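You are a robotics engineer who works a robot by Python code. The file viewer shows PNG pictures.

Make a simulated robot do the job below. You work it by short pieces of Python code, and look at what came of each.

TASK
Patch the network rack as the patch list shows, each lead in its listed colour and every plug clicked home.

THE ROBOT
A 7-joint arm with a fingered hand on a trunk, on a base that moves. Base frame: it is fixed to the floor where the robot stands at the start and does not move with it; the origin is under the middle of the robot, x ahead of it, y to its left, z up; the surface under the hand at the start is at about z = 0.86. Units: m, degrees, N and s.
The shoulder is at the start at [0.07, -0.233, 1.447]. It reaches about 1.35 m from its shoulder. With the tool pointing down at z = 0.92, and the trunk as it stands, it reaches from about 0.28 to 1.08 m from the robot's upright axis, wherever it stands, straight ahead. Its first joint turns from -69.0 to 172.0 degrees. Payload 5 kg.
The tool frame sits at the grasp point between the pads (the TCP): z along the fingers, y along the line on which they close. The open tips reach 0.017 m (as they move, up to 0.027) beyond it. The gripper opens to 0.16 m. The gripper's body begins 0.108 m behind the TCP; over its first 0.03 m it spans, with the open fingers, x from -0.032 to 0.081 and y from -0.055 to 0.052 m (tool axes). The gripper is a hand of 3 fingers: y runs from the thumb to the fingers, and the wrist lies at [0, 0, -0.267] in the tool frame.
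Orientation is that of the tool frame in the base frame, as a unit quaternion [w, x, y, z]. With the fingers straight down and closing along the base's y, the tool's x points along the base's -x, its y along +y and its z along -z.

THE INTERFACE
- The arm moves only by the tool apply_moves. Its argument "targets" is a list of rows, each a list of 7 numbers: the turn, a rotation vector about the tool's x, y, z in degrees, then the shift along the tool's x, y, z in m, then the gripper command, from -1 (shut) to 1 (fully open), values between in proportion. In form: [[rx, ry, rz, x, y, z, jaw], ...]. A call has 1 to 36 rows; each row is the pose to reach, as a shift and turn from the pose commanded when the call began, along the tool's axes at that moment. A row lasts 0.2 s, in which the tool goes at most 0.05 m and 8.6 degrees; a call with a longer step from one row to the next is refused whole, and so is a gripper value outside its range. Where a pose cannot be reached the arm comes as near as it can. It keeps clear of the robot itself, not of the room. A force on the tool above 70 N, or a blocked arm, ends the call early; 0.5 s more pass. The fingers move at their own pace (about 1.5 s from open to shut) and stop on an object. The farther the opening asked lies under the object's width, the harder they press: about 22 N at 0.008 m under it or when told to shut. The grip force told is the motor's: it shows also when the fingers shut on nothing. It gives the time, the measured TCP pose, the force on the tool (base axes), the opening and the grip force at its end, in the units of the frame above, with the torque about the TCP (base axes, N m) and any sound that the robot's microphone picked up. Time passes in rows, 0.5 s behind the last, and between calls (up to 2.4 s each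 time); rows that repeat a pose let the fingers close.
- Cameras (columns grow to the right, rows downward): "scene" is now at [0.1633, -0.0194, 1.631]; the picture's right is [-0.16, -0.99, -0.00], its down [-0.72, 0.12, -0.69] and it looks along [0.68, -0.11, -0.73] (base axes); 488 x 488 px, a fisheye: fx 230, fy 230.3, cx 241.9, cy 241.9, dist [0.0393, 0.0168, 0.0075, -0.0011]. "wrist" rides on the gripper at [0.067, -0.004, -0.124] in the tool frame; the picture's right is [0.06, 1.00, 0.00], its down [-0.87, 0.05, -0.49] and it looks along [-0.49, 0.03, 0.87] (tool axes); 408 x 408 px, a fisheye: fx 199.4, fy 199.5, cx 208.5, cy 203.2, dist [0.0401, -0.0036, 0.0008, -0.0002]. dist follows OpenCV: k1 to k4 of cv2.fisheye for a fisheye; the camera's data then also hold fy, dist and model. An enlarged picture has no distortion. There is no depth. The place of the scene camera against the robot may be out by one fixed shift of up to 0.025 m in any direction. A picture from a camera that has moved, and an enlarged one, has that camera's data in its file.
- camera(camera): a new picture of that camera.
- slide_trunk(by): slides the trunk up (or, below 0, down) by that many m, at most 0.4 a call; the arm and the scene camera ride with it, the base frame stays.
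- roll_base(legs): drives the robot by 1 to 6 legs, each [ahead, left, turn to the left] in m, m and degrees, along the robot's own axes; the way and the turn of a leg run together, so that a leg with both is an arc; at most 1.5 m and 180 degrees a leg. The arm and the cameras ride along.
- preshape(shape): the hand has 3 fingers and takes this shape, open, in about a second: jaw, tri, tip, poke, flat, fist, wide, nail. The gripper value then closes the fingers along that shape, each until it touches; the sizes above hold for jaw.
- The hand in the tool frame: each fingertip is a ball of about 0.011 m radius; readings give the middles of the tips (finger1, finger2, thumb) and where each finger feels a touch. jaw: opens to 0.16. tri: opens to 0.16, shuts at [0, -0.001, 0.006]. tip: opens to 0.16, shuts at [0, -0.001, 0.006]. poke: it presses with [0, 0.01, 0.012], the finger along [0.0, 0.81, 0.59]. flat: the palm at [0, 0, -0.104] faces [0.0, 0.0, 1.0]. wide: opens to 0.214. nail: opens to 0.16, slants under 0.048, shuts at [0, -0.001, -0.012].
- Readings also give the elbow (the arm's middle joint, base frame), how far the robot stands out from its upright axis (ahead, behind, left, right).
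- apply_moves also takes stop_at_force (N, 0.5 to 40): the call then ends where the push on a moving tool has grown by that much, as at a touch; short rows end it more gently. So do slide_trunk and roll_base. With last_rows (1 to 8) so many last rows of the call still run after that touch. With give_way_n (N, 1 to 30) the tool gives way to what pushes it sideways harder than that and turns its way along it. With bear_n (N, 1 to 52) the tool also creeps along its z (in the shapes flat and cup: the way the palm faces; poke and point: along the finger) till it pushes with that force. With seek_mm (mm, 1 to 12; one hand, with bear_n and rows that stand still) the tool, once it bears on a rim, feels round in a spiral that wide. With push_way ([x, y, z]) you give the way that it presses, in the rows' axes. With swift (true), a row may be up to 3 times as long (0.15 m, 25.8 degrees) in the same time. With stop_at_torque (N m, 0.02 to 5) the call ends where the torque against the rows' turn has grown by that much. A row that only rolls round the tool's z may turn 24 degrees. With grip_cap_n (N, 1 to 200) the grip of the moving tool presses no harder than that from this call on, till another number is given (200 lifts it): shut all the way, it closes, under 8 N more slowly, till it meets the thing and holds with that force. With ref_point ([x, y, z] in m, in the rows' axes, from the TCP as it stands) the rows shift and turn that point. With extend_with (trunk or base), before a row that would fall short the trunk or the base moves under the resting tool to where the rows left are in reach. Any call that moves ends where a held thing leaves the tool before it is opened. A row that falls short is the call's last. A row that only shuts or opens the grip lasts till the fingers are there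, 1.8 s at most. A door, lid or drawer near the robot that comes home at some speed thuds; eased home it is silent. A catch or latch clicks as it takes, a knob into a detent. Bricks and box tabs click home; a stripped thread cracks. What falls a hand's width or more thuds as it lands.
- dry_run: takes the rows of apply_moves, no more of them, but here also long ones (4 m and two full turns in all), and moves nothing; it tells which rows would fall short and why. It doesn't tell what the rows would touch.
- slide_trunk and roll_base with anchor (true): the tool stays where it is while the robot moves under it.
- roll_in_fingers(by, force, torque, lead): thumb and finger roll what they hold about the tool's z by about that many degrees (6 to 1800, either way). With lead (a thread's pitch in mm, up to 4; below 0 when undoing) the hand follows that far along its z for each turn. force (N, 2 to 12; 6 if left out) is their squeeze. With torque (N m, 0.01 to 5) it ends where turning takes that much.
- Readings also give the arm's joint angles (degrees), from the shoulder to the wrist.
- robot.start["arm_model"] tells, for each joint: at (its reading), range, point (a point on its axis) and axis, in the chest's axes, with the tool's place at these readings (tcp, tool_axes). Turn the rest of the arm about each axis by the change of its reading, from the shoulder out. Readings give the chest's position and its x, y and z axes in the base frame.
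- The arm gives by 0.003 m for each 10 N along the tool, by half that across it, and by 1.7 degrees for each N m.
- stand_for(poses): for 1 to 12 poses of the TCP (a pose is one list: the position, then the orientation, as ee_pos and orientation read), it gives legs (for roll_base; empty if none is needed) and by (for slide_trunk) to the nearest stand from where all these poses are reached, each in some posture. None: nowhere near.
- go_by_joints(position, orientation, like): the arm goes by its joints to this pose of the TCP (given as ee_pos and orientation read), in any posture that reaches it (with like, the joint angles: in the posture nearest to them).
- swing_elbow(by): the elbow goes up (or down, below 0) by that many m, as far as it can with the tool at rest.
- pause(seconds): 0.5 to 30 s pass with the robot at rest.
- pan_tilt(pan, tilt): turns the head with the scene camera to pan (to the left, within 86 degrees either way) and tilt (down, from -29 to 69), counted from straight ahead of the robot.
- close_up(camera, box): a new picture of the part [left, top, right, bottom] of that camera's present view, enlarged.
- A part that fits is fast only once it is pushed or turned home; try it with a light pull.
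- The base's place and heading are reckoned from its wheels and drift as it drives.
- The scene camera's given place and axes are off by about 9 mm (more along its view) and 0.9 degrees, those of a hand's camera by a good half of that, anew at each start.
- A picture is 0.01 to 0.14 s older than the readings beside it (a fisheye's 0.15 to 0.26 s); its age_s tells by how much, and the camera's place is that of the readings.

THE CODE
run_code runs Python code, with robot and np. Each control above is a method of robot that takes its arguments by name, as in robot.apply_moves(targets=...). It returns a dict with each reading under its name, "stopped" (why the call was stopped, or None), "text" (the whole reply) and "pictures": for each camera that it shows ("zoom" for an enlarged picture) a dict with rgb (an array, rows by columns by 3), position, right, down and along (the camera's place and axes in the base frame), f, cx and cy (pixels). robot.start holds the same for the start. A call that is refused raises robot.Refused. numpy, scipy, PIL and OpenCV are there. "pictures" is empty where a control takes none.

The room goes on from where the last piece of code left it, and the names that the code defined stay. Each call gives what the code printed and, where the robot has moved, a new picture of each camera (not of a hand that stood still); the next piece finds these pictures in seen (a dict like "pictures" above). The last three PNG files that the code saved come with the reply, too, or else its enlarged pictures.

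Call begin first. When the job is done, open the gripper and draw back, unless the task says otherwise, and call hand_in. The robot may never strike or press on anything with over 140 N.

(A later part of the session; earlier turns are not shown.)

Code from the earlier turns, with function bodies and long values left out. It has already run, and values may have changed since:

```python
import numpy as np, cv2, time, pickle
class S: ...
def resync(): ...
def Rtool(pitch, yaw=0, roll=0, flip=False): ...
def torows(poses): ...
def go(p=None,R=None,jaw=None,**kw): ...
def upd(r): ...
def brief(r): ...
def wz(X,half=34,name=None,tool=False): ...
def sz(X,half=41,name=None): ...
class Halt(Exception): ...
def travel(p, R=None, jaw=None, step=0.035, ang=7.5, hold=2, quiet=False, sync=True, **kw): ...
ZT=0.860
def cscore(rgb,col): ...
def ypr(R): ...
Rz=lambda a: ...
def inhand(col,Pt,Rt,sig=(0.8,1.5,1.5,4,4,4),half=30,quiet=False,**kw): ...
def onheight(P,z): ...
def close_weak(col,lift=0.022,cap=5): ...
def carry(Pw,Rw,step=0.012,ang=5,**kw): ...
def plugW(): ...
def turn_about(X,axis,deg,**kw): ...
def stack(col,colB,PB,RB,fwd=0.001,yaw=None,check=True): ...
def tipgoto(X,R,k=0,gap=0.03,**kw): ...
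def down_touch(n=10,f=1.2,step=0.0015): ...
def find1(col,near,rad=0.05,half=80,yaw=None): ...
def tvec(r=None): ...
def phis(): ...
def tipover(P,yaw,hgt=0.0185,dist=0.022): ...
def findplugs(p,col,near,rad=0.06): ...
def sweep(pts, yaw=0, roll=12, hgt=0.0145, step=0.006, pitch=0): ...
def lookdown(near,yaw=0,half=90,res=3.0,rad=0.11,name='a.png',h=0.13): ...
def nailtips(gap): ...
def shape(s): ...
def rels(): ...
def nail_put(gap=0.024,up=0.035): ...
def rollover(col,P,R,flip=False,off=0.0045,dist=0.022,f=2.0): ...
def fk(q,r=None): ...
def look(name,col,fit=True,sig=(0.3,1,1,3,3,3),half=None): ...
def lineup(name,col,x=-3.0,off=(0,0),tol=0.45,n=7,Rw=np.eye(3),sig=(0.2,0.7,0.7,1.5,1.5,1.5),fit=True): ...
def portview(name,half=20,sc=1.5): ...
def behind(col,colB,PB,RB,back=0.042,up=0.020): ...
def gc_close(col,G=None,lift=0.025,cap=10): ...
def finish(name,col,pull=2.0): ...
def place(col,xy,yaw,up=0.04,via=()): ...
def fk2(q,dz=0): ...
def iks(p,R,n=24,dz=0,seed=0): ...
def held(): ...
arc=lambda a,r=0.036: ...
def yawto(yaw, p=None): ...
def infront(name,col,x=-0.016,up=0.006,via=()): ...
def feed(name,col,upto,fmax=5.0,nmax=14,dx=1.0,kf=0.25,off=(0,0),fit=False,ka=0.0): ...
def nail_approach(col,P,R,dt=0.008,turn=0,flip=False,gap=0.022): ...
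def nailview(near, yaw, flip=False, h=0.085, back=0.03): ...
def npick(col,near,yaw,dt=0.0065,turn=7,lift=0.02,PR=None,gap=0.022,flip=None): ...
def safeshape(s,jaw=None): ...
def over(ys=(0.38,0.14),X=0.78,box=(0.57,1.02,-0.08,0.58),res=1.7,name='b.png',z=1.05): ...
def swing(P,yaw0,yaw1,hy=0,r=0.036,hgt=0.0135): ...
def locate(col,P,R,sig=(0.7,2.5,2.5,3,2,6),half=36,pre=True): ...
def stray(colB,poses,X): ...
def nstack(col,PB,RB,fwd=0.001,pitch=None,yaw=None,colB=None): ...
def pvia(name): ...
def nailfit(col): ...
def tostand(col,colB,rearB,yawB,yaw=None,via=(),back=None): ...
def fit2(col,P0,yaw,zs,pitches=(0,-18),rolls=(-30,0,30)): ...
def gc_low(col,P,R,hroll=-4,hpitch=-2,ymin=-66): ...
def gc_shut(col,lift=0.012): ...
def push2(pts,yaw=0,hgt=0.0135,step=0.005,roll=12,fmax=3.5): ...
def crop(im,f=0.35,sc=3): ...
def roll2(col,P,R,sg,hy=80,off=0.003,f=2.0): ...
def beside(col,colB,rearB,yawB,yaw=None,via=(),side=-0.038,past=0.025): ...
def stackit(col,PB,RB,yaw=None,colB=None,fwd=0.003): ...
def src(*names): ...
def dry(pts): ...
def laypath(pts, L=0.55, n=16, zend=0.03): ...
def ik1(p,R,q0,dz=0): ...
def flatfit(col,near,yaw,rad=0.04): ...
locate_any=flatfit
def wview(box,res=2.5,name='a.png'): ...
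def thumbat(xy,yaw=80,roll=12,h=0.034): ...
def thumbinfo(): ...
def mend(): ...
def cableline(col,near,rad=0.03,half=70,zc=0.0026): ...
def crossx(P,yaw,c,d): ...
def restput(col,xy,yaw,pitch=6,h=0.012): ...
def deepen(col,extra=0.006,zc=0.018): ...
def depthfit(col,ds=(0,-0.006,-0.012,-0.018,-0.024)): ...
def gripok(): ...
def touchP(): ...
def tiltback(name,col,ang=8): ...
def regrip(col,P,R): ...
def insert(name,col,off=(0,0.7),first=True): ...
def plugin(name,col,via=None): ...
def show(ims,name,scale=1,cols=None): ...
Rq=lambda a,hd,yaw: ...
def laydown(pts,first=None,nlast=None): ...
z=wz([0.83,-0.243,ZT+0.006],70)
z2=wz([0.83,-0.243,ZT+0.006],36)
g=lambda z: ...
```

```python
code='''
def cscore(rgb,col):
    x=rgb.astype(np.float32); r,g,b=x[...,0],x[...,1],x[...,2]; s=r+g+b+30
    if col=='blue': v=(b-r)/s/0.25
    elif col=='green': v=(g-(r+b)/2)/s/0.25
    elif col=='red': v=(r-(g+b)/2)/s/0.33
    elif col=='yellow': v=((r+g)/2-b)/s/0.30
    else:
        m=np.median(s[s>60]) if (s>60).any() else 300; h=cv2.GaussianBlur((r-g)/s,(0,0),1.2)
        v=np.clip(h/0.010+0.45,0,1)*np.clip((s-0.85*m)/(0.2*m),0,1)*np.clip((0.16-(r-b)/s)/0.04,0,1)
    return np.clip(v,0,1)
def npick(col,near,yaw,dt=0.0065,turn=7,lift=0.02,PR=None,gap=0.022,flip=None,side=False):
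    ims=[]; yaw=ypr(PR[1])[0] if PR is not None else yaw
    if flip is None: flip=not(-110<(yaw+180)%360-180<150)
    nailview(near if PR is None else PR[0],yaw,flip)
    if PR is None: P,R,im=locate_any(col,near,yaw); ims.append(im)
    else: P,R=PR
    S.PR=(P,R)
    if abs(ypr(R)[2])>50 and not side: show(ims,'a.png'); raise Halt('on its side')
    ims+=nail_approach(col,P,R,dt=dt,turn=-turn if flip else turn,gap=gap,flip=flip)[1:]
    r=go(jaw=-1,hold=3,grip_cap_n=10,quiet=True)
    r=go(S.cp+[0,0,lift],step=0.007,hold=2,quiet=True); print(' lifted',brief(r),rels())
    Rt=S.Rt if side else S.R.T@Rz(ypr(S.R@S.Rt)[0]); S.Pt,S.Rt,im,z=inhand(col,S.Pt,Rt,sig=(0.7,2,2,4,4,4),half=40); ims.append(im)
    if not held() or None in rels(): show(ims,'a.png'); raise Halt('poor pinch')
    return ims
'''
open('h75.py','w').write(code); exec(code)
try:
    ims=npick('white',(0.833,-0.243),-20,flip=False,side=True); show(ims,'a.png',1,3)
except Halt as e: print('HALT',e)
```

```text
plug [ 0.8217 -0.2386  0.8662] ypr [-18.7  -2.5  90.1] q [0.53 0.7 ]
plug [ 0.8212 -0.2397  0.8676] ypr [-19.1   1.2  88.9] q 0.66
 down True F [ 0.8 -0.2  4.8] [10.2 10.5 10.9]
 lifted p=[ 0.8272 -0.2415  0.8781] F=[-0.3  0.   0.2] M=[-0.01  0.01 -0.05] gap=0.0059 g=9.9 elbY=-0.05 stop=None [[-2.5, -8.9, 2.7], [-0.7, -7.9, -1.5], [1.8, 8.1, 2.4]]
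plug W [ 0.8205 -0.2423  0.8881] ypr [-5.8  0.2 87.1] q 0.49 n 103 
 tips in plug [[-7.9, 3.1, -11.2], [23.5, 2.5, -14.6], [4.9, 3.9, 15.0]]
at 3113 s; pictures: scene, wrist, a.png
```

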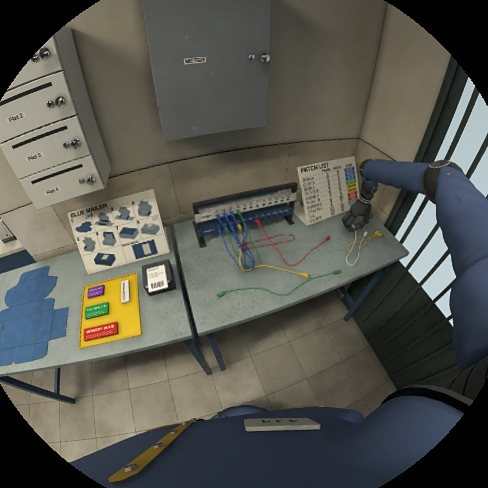

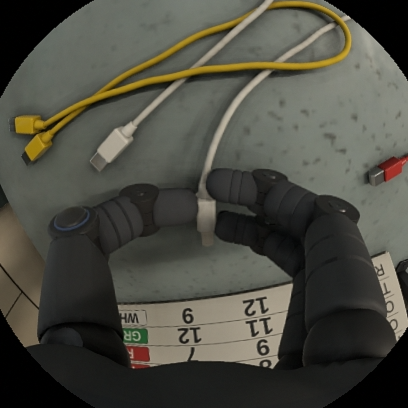

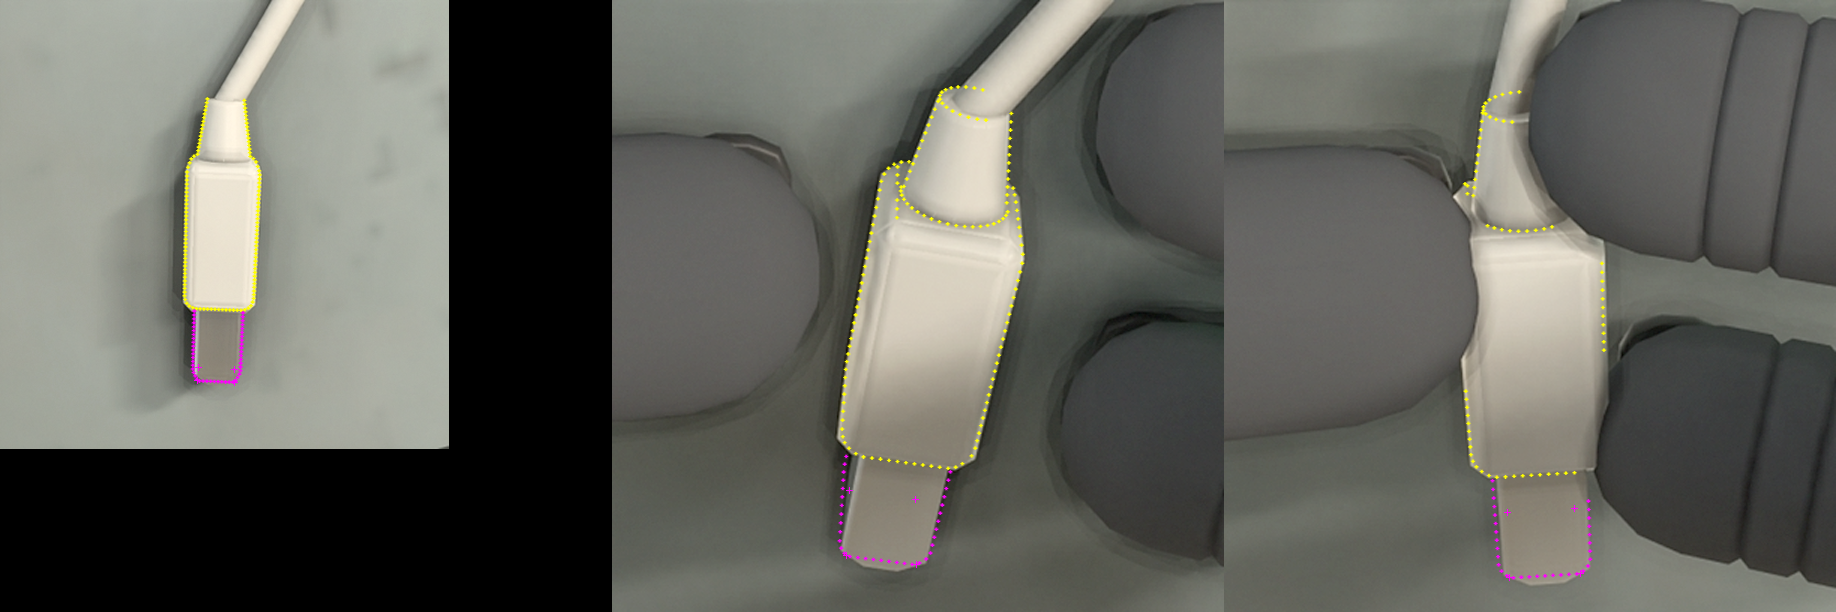

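```python
try:
    S.Rt=S.R.T@Rz(ypr(S.R@S.Rt)[0]); ims=[]
    carry(np.array([0.845,-0.17,0.91]),Rz(-5),step=0.012,hold=0); carry(np.array([0.86,-0.06,0.93]),Rz(10),step=0.012); ims+=[sz([0.73,-0.2,0.88],42)]
    carry(np.array([0.78,-0.03,1.05]),Rz(10),step=0.015,hold=0); carry(np.array([0.70,-0.03,1.16]),Rz(10),step=0.015); ims+=[sz([0.73,-0.2,0.88],42)]
    for p in ([0.66,-0.04,1.25],[0.64,-0.05,1.32],[0.63,-0.06,1.38]):
        r=travel(p,Rq(20,-20,5),quiet=True,hold=2,step=0.012); print(brief(r),held()); ims+=[sz([0.72,-0.19,0.90],42)]
except Halt as e: print('HALT',e)
show(ims,'a.png',1.2,3)
```

```text
p=[ 0.6621 -0.0411  1.2518] F=[0.1 0.  0.5] M=[0.02 0.01 0.04] gap=0.0058 g=9.7 elbY=-0.18 stop=None True
p=[ 0.6378 -0.051   1.3192] F=[-0.2  0.3 -0.1] M=[ 0.02 -0.04 -0.01] gap=0.0058 g=9.7 elbY=-0.17 stop=None True
p=[ 0.6313 -0.0567  1.3806] F=[-0.1  0.  -0.4] M=[-0.01  0.01  0.  ] gap=0.0058 g=9.6 elbY=-0.15 stop=None True
at 3138 s; pictures: scene, wrist, a.png
```

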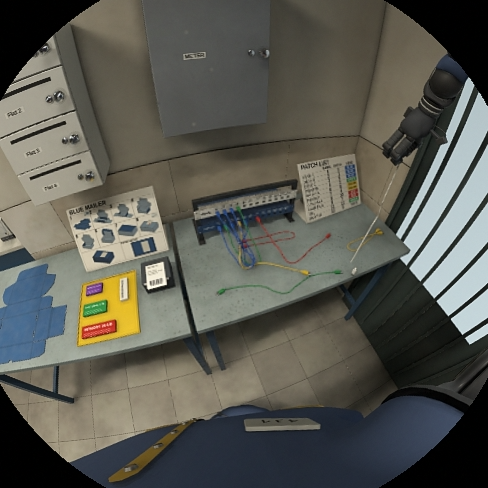

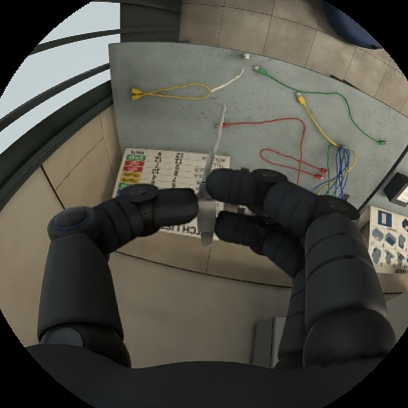

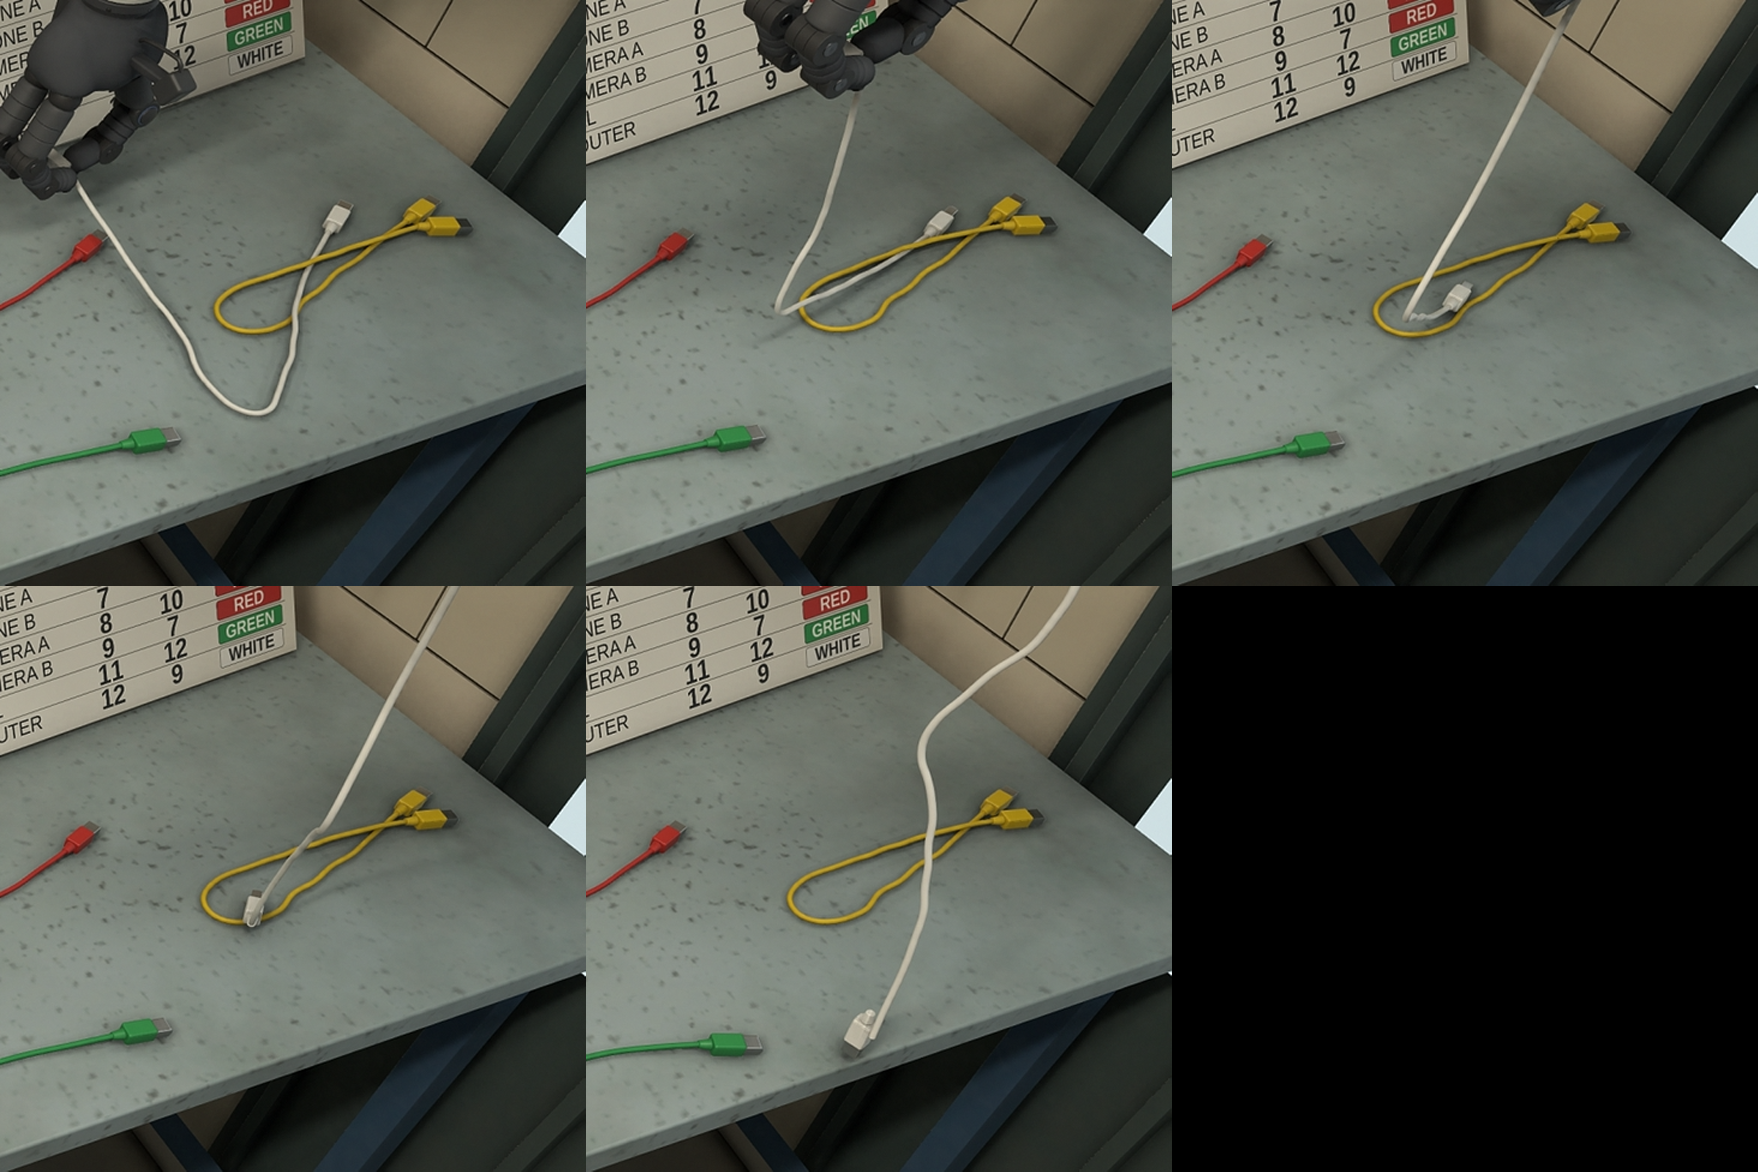

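```python
try:
    travel([0.70,-0.10,1.42],Rq(18,-20,20),quiet=True,hold=0,step=0.012)
    for v in [(0.79,-0.20,1.41,55),(0.83,-0.315,1.41,85)]: r=carry(np.array(v[:3]),Rz(v[3]),step=0.010,ang=4,hold=0); print(brief(r))
    upd(robot.pause(seconds=4)); ims=[sz([0.83,-0.36,0.92],45)]
    show(ims,'a.png',1.5)
except Halt as e: print('HALT',e)
```

```text
p=[ 0.7864 -0.1886  1.4028] F=[-1.2  0.2 -0.2] M=[ 0.05 -0.02  0.04] gap=0.0055 g=9.8 elbY=-0.05 stop=None
p=[ 0.7937 -0.2059  1.4004] F=[ 0.2 -1.1  0.3] M=[-0.03 -0.03  0.03] gap=0.0055 g=9.8 elbY=-0.04 stop=None ['touch: [[0.0129, -0.0002, -0.0087], [-0.0157, 0.0057, -0.0134], [0.0005, -0.0072, -0.0123]]', 'out of reach, approached as far as the arm can: row 3 (row 3: joint 3, 5 at its end (1 is at the shoulder); short by 0.011 m and 3.0 degrees)']
HALT fell short
at 3152 s; pictures: scene, wrist
```

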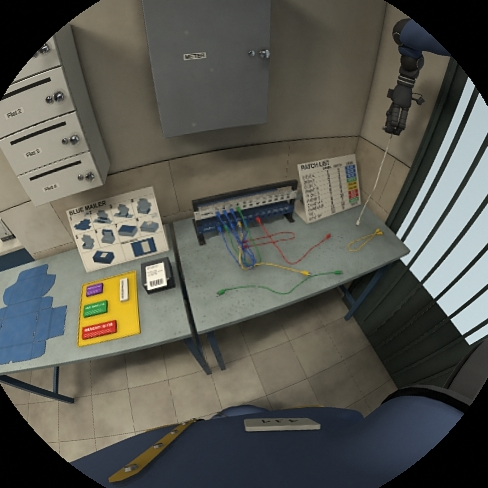

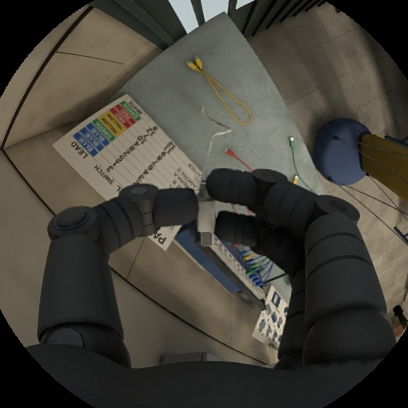

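```python
try:
    for p in ([0.81,-0.24,1.40],[0.835,-0.345,1.40]):
        r=travel(p,Rq(22,-60,55),quiet=True,hold=0,step=0.010,ang=4); print(brief(r))
    upd(robot.pause(seconds=4)); ims=[sz([0.83,-0.36,0.92],45),wz([0.83,-0.36,0.86],60)]
    show(ims,'a.png',1.5)
except Halt as e: print('HALT',e)
```

```text
p=[ 0.8083 -0.2385  1.4003] F=[-0.6  0.3 -0.9] M=[-0.02  0.    0.03] gap=0.0055 g=10.1 elbY=-0.07 stop=None
p=[ 0.8365 -0.3473  1.4018] F=[ 0.  -0.4 -0.7] M=[ 0.01 -0.01  0.  ] gap=0.0055 g=9.8 elbY=-0.07 stop=None
at 3167 s; pictures: scene, wrist, a.png
```

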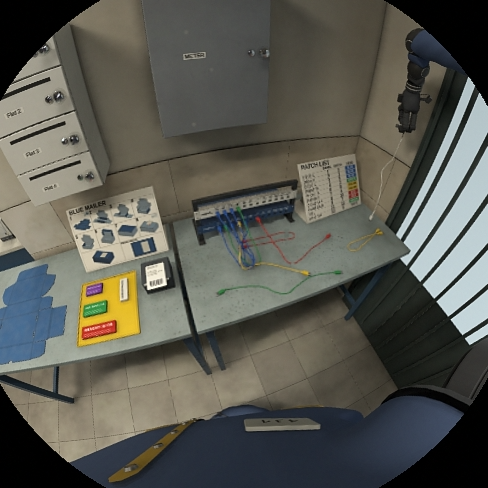

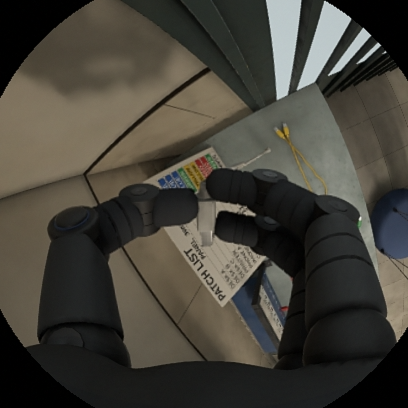

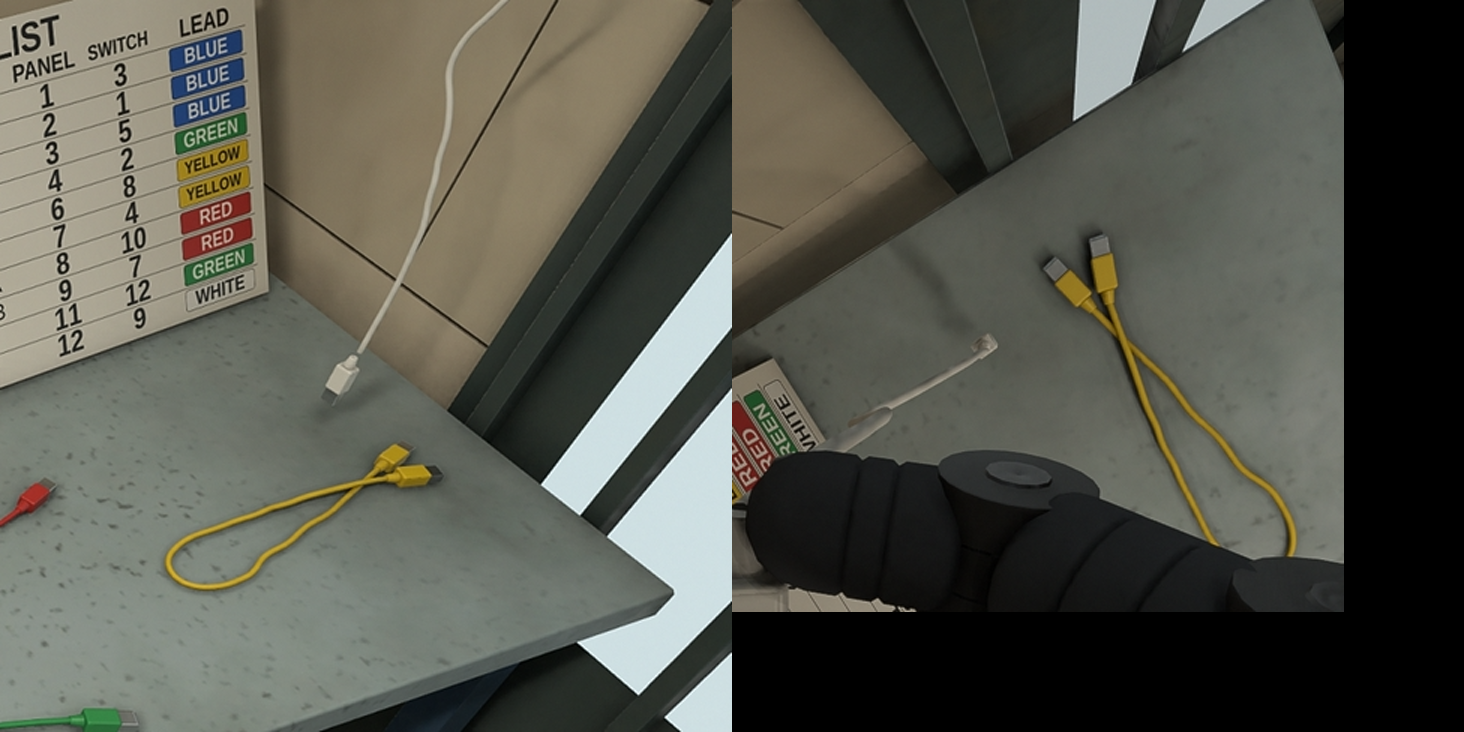

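```python
try:
    travel([0.84,-0.375,1.395],Rq(24,-60,58),quiet=True,hold=3,step=0.008,ang=4)
    for p,a,y in (([0.84,-0.365,1.365],24,60),([0.845,-0.33,1.335],20,65),([0.855,-0.28,1.29],15,70),([0.865,-0.21,1.22],8,78),([0.875,-0.14,1.14],0,85),([0.87,-0.07,1.05],0,92),([0.855,-0.01,0.96],0,100)):
        r=travel(p,Rq(a,-60,y),quiet=True,hold=0,step=0.012,ang=4)
    go(hold=2,quiet=True); print(brief(S.r),held())
    show([sz([0.85,-0.2,0.88],55)],'a.png',1.5)
except Halt as e: print('HALT',e)
```

```text
p=[ 0.8549 -0.0074  0.9609] F=[ 0.2 -0.   0. ] M=[ 0.02  0.01 -0.03] gap=0.0055 g=10.1 elbY=-0.06 stop=None True
at 3191 s; pictures: scene, wrist, a.png
```

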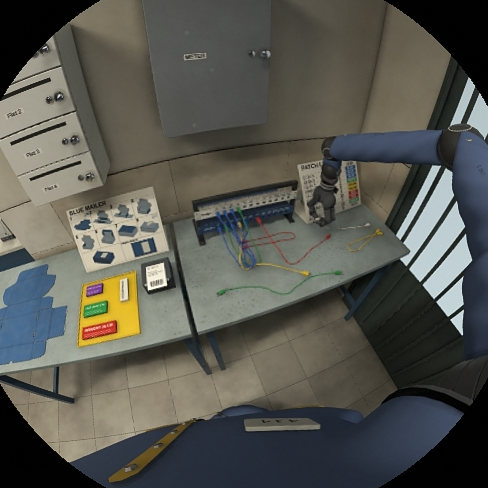

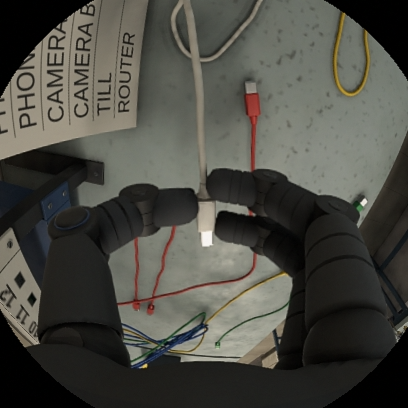

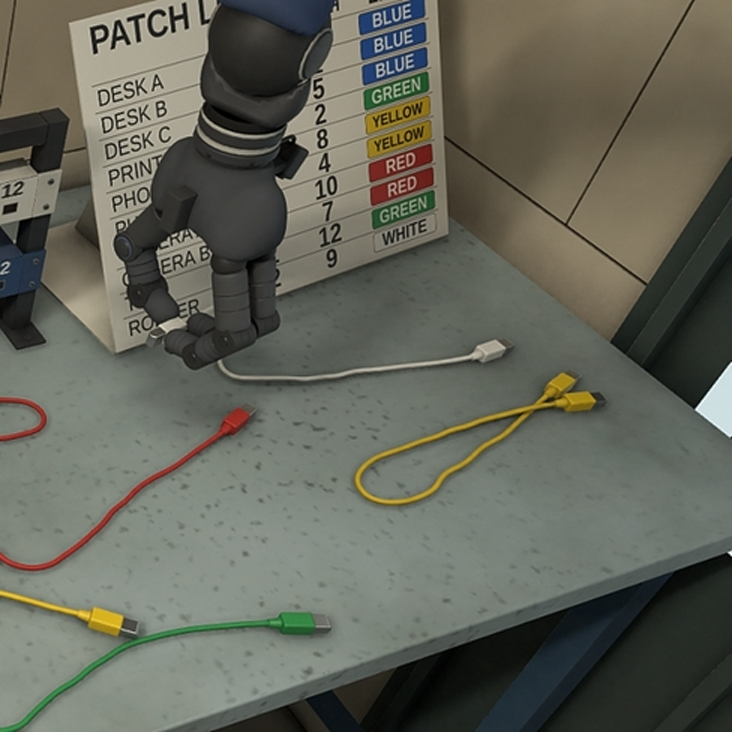

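```python
try:
    for p,y in (([0.85,-0.07,1.04],70),([0.85,-0.12,1.08],10),([0.855,-0.18,1.06],-45),([0.865,-0.25,1.0],-80),([0.868,-0.295,0.92],-92)):
        r=travel(p,Rtool(0,yaw=y),quiet=True,hold=0,step=0.012,ang=6)
    go(hold=2,quiet=True); print(brief(S.r),held())
    show([sz([0.85,-0.2,0.88],55)],'a.png',1.5)
except Halt as e: print('HALT',e)
```

```text
p=[ 0.8667 -0.2948  0.9188] F=[ 0.3  0.1 -0.2] M=[-0.01 -0.    0.01] gap=0.0056 g=9.8 elbY=0.03 stop=None True
at 3206 s; pictures: scene, wrist, a.png
```

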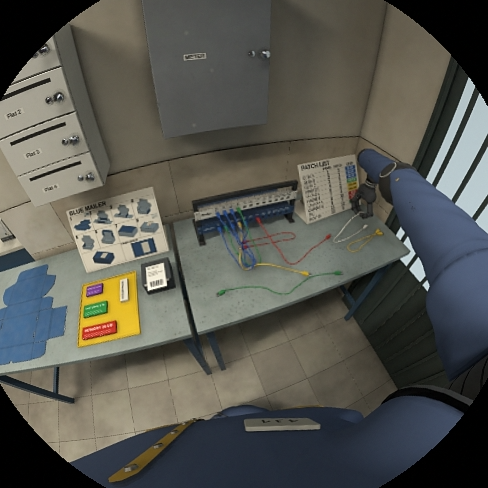

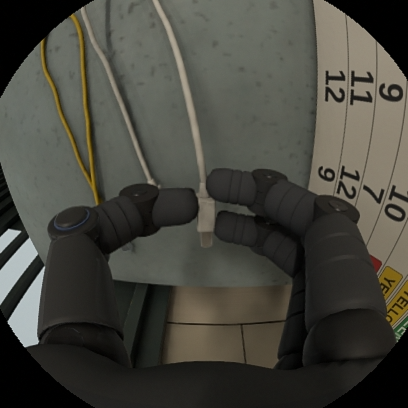

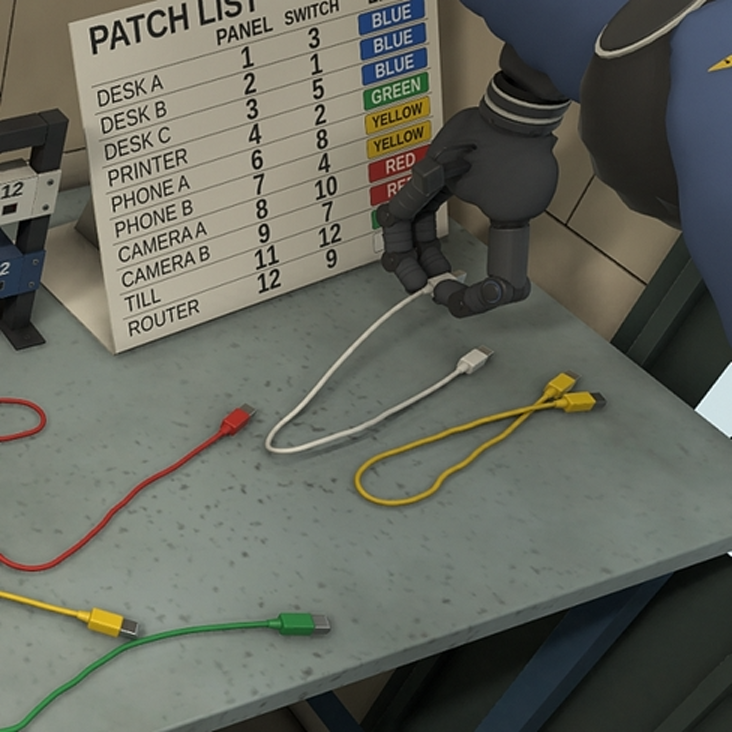

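```python
try:
    travel([0.876,-0.30,ZT+0.02],Rtool(0,yaw=-85),quiet=True,step=0.01)
    nail_put(gap=0.024,up=0.04); print(brief(S.r)); travel([0.84,-0.25,ZT+0.13],quiet=True,hold=0)
    im=over(ys=(-0.2,0.02),X=0.77,box=(0.57,1.0,-0.47,0.25),res=2.5,z=1.08)
except Halt as e: print('HALT',e)
```

```text
p=[ 0.8652 -0.2943  0.9179] F=[-0.1  0.4  0.3] M=[ 0.01 -0.02 -0.03] gap=0.0056 g=10.3 elbY=0.03 stop=None ['touch: [[0.013, 0.0005, -0.0078], [-0.0151, 0.0063, -0.0127], [0.0007, -0.0081, -0.0116]]', 'out of reach, approached as far as the arm can: row 1 (row 1: joint 3 at its end (1 is at the shoulder); short by 0.008 m and 1.0 degrees)']
HALT fell short
at 3207 s; pictures: scene, wrist
```

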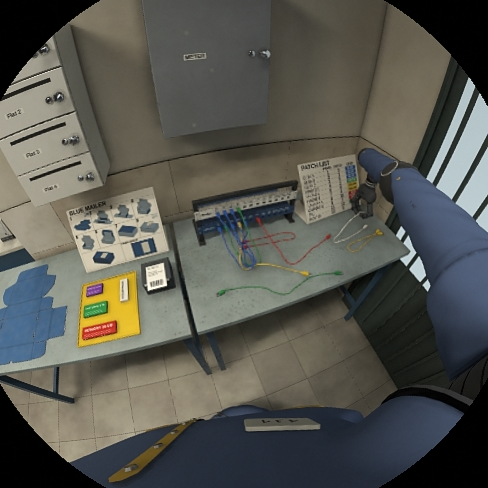

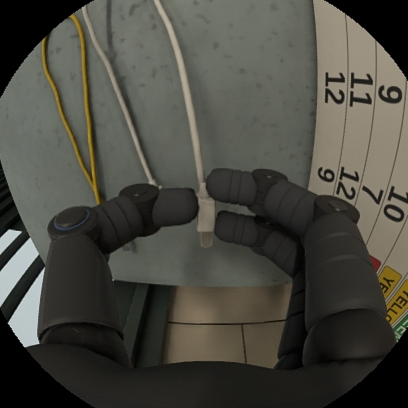

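```python
try:
    r=upd(robot.slide_trunk(by=-0.10,anchor=True)); resync(); print(brief(r))
    travel([0.874,-0.295,ZT+0.02],Rtool(0,yaw=-85),quiet=True,step=0.01)
    nail_put(gap=0.024,up=0.04); print(brief(S.r)); travel([0.82,-0.2,ZT+0.14],quiet=True,hold=0)
    r=upd(robot.slide_trunk(by=0.10,anchor=True)); resync(); print(brief(r),r['trunk travel left (down, up)'])
    im=over(ys=(-0.2,0.02),X=0.77,box=(0.57,1.0,-0.47,0.25),res=2.5,z=1.08)
except Halt as e: print('HALT',e)
```

```text
p=[ 0.8642 -0.2937  0.9205] F=[-1.1 -0.1 -0.2] M=[ 0.02 -0.   -0.01] gap=0.0056 g=9.8 elbY=-0.01 stop=None
p=[ 0.8752 -0.2953  0.8987] F=[ 0.2 -0.7 -0.2] M=[-0.02  0.02  0.  ] gap=0.0246 g=0.0 elbY=0.01 stop=None
p=[ 0.8168 -0.1998  0.9988] F=[ 0.4 -0.3  0.4] M=[0.04 0.02 0.  ] gap=0.0246 g=0.0 elbY=-0.10 stop=None [-0.861, 0.079]
at 3229 s; pictures: scene, wrist, b.png
```

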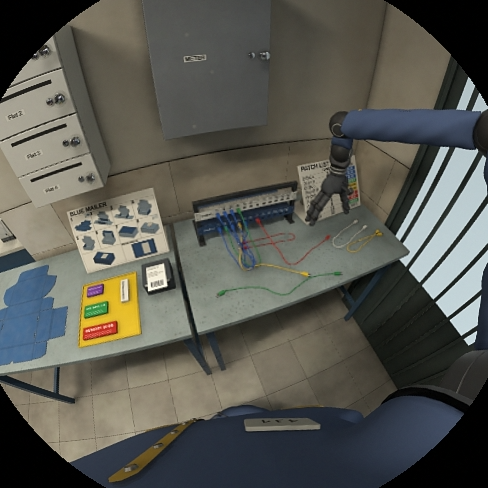

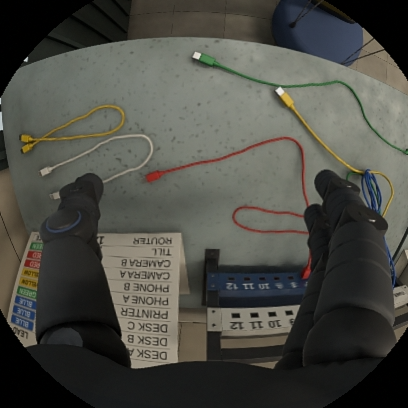

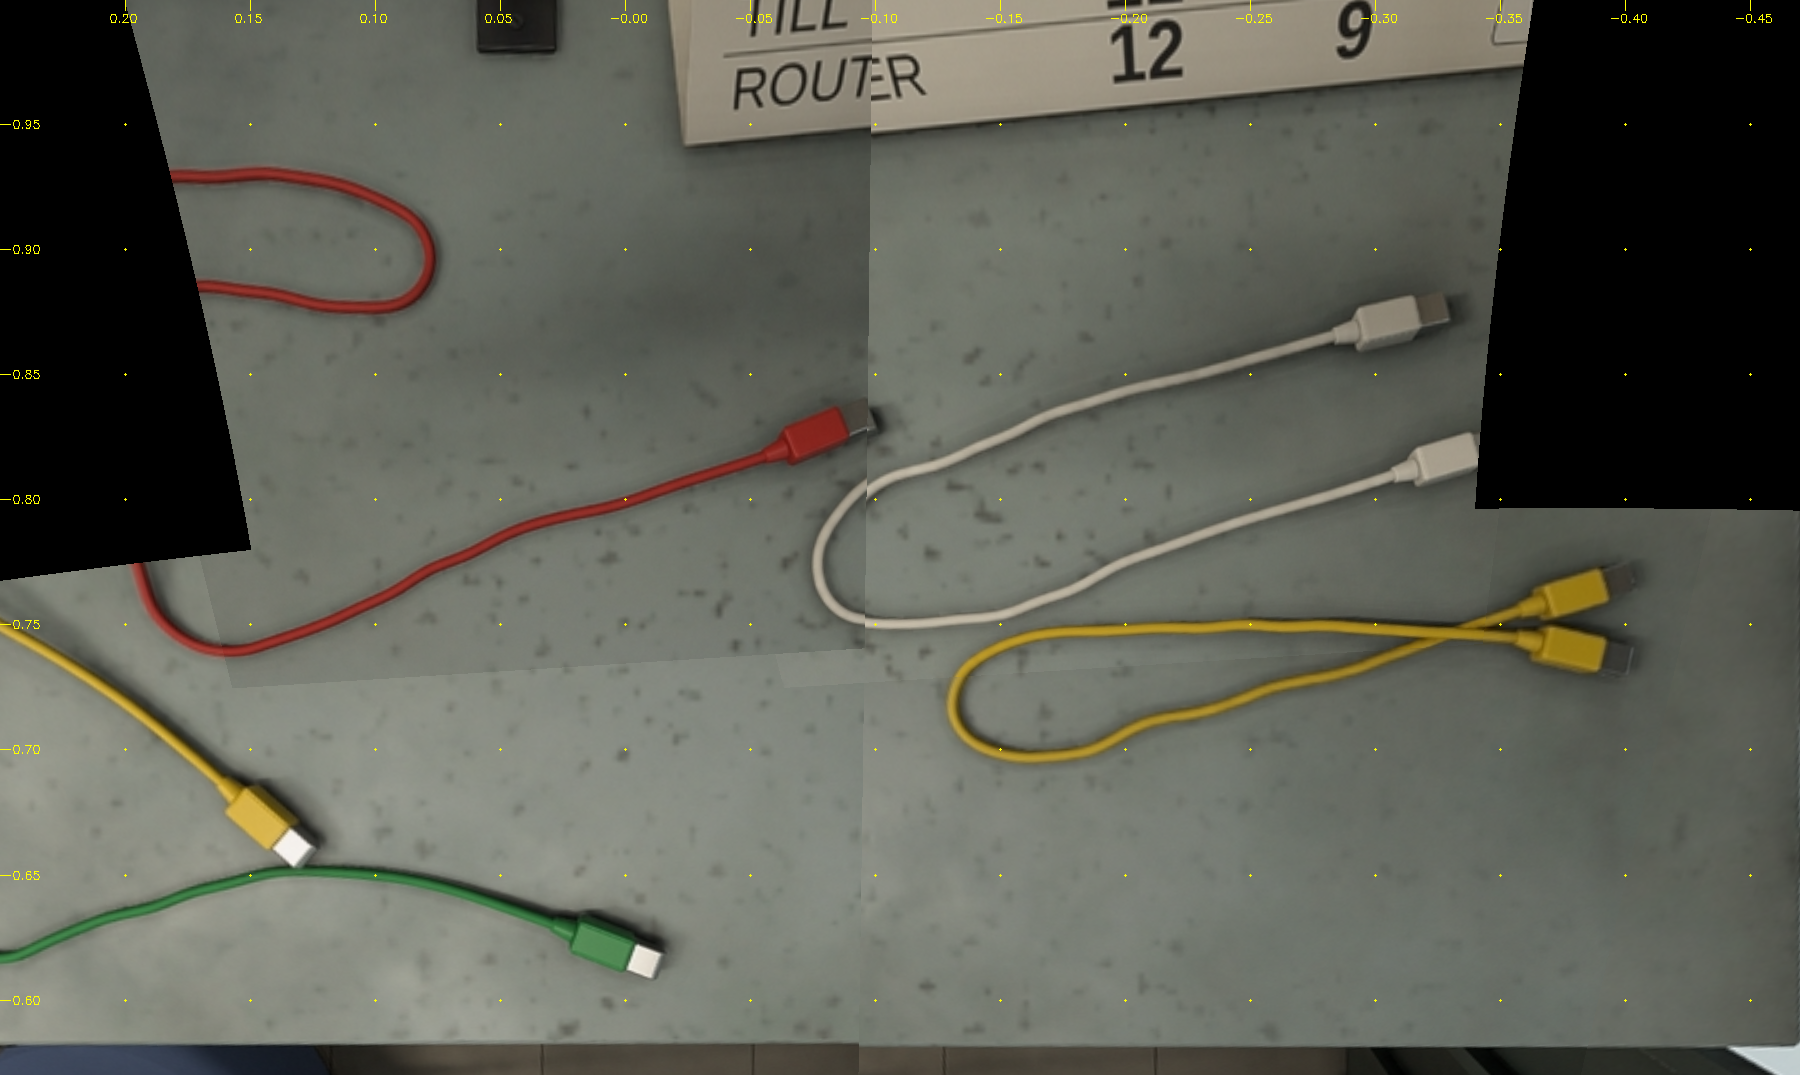

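```python
try:
    push2([(0.721,-0.16),(0.714,-0.10),(0.706,-0.02),(0.704,0.055)],yaw=80,hgt=0.0138,step=0.007)
    im=over(ys=(0.02,-0.15),X=0.75,box=(0.57,0.92,-0.36,0.25),res=3.0,z=1.05)
except Halt as e: print('HALT',e)
```

```text
push [-0.9  0.3  0. ] [0.7046 0.0525 0.8758] [-0.3 -0.3  1. ] None
at 3253 s; pictures: scene, wrist, b.png
```

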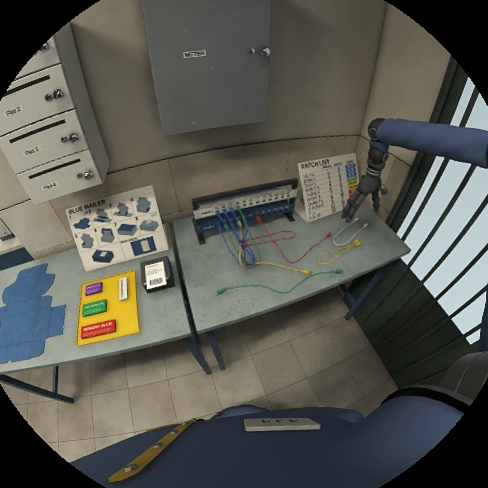

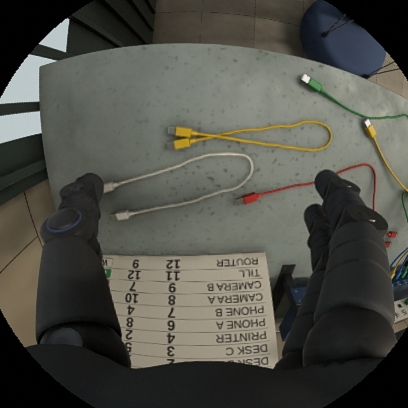

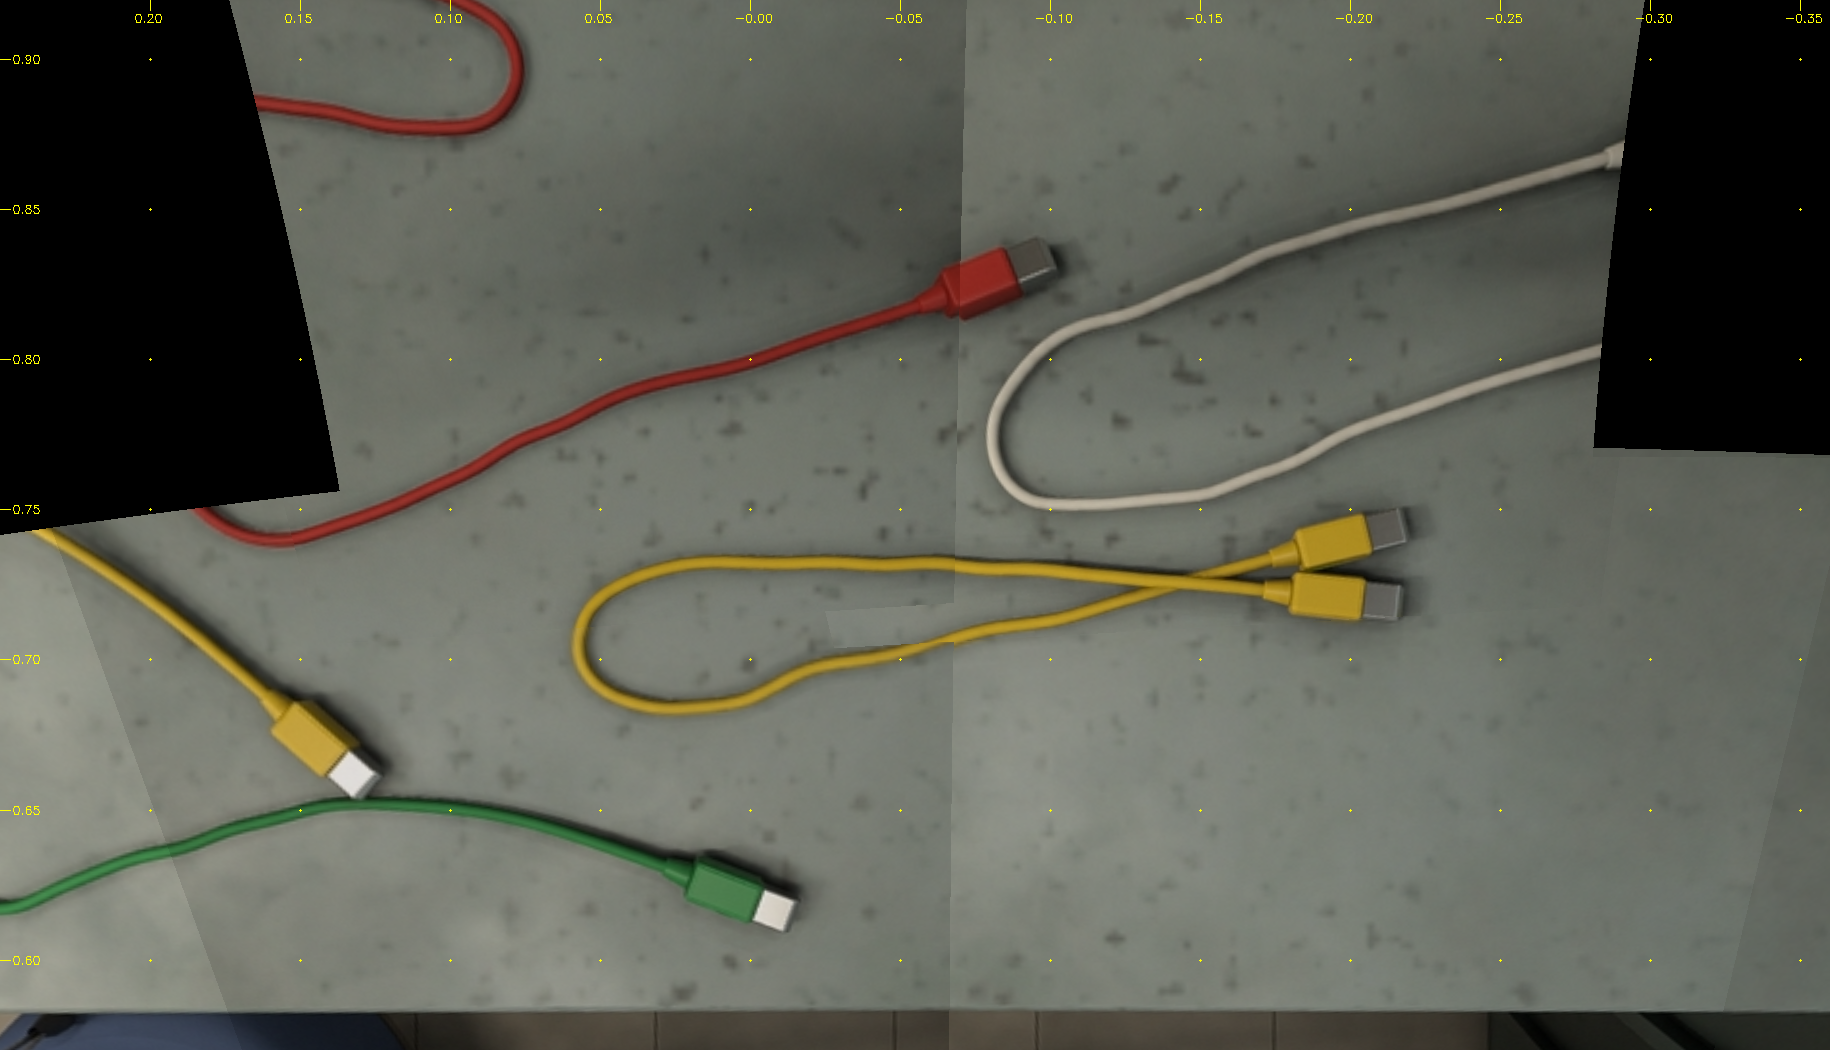

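```python
try:
    push2([(0.7335,-0.242),(0.7325,-0.215),(0.731,-0.200),(0.722,-0.192),(0.705,-0.188),(0.672,-0.183)],yaw=80,hgt=0.013,step=0.004)
    im=lookdown((0.72,-0.14),rad=0.11)
except Halt as e: print('HALT',e)
```

```text
push [-0.5 -1.  -0.4] [ 0.6715 -0.1842  0.8725] [ 0.2 -0.2 -0. ] None
at 3273 s; pictures: scene, wrist, a.png
```

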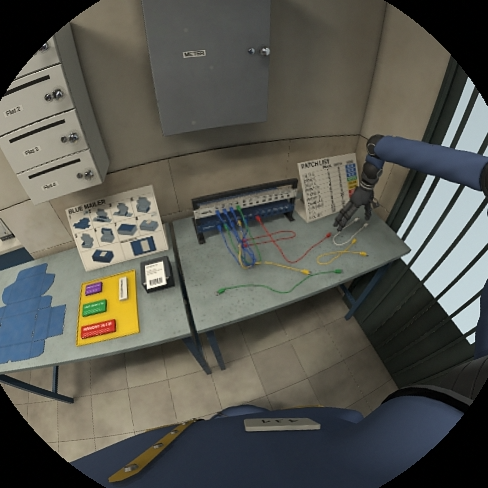

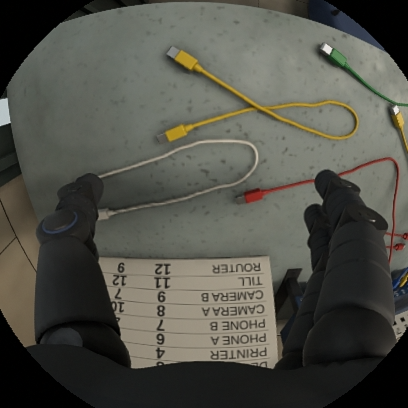

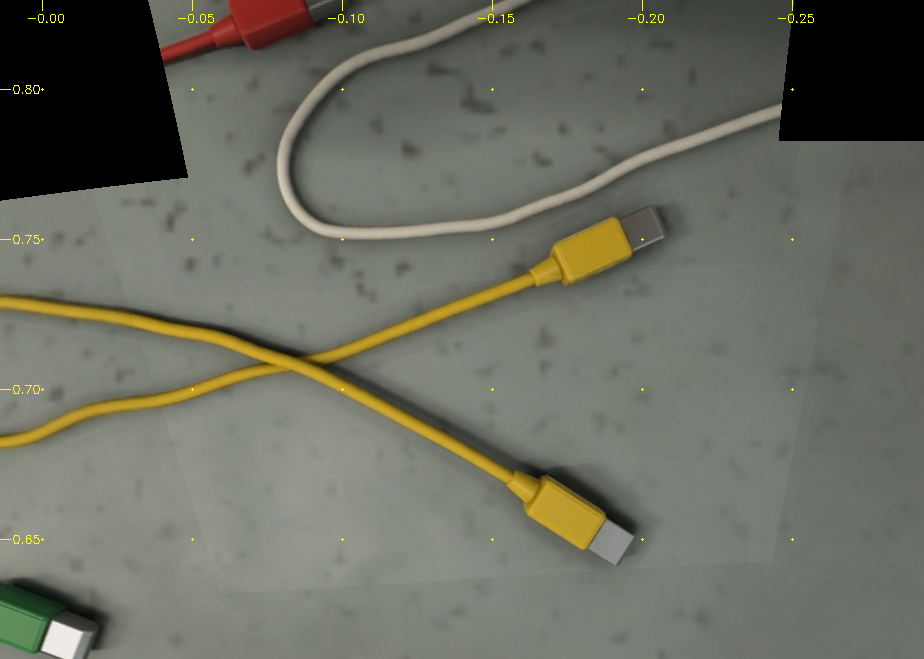

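```python
code='''
def pickover(col,near,yaw,colB,nearB,yawB,ys,flip=False,via=(),past=0.012):
    nailview(nearB,yaw,flip); PB,RB,imB=flatfit(colB,nearB,yawB,rad=0.03)
    if abs(ypr(RB)[2])>30: show([imB],'a.png'); raise Halt('stand on its side')
    ims=npick(col,near,yaw,flip=flip); P0=plugW()[0]; d=(PB-P0)[:2]; d=d/np.linalg.norm(d)
    for v in via: carry(np.array(v[:3]),Rz(v[3]),step=0.012,hold=0)
    c=(PB+Rz(ypr(RB)[0])@[0.011,0,0]-Rz(ys)@[0.011,0,0])[:2]
    carry(np.array([*(c+d*past),ZT+0.05]),Rz(ys),step=0.01,hold=0); carry(np.array([*c,ZT+0.05]),Rz(ys),step=0.008)
    im=nailfit(col); PB2,RB2,im2=locate(colB,PB,RB,sig=(0.7,2.5,2.5,3,2,4)); PB2=onheight(PB2,ZT+0.0062); print(' stand',PB,PB2,ypr(RB),ypr(RB2))
    S.ped=(PB2,Rz(ypr(RB2)[0])); return PB2,Rz(ypr(RB2)[0]),[imB,im,im2]
'''
open('h76.py','w').write(code); exec(code)
try:
    travel([0.70,-0.17,1.0],Rtool(0,yaw=-50),quiet=True,hold=0)
    resync(); print(robot.dry_run(targets=torows([(np.array([0.66,-0.17,z_]),Rtool(0,yaw=y),S.jaw) for y,z_ in ((-90,0.96),(-113,0.95),(-120,0.95),(-113,0.86))]))['text'][:200].split('\n')[0])
    PB,RB,ims=pickover('yellow',(0.659,-0.174),-120,'yellow',(0.746,-0.183),-67,-85); show(ims,'a.png',1,3)
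except Halt as e: print('HALT',e)
```

```text
every row is in reach
plug [ 0.7393 -0.1697  0.8662] ypr [-65.4  -0.8  -0.1] q [0.7  0.65]
plug [ 0.666  -0.1615  0.8669] ypr [-122.7    4.2    0.4] q [0.67 0.56]
plug [ 0.6667 -0.1633  0.8666] ypr [-123.1    1.5   -0.6] q 0.69
 down True F [-0.4 -0.5  4.2] [11.  10.8 12.9]
 lifted p=[ 0.6626 -0.1657  0.8765] F=[-0.1  0.3  0. ] M=[ 0.03 -0.    0.  ] gap=0.0079 g=10.1 elbY=-0.16 stop=None [[-1.6, -9.8, 1.3], [1.5, -8.6, 0.0], [-1.2, 9.3, 0.8]]
plug W [ 0.6649 -0.1614  0.8857] ypr [-122.     4.8   -1.7] q 0.54 n 132 
 tips in plug [[-12.0, 12.2, 2.0], [18.1, 15.5, 5.1], [6.7, -16.5, 4.6]]
 in hand [-85.7  -0.2  -0.6] q [0.54 0.53] [[-11.5, 12.0, 1.8], [18.5, 15.5, 4.7], [7.4, -16.5, 4.1]]
plug [ 0.7401 -0.1701  0.8666] ypr [-65.4   0.2   2.5] q 0.40
 stand [ 0.7393 -0.1697  0.8665] [ 0.7401 -0.1703  0.8662] [-65.4  -0.8  -0.1] [-65.4   0.2   2.5]
at 3300 s; pictures: scene, wrist, a.png
```

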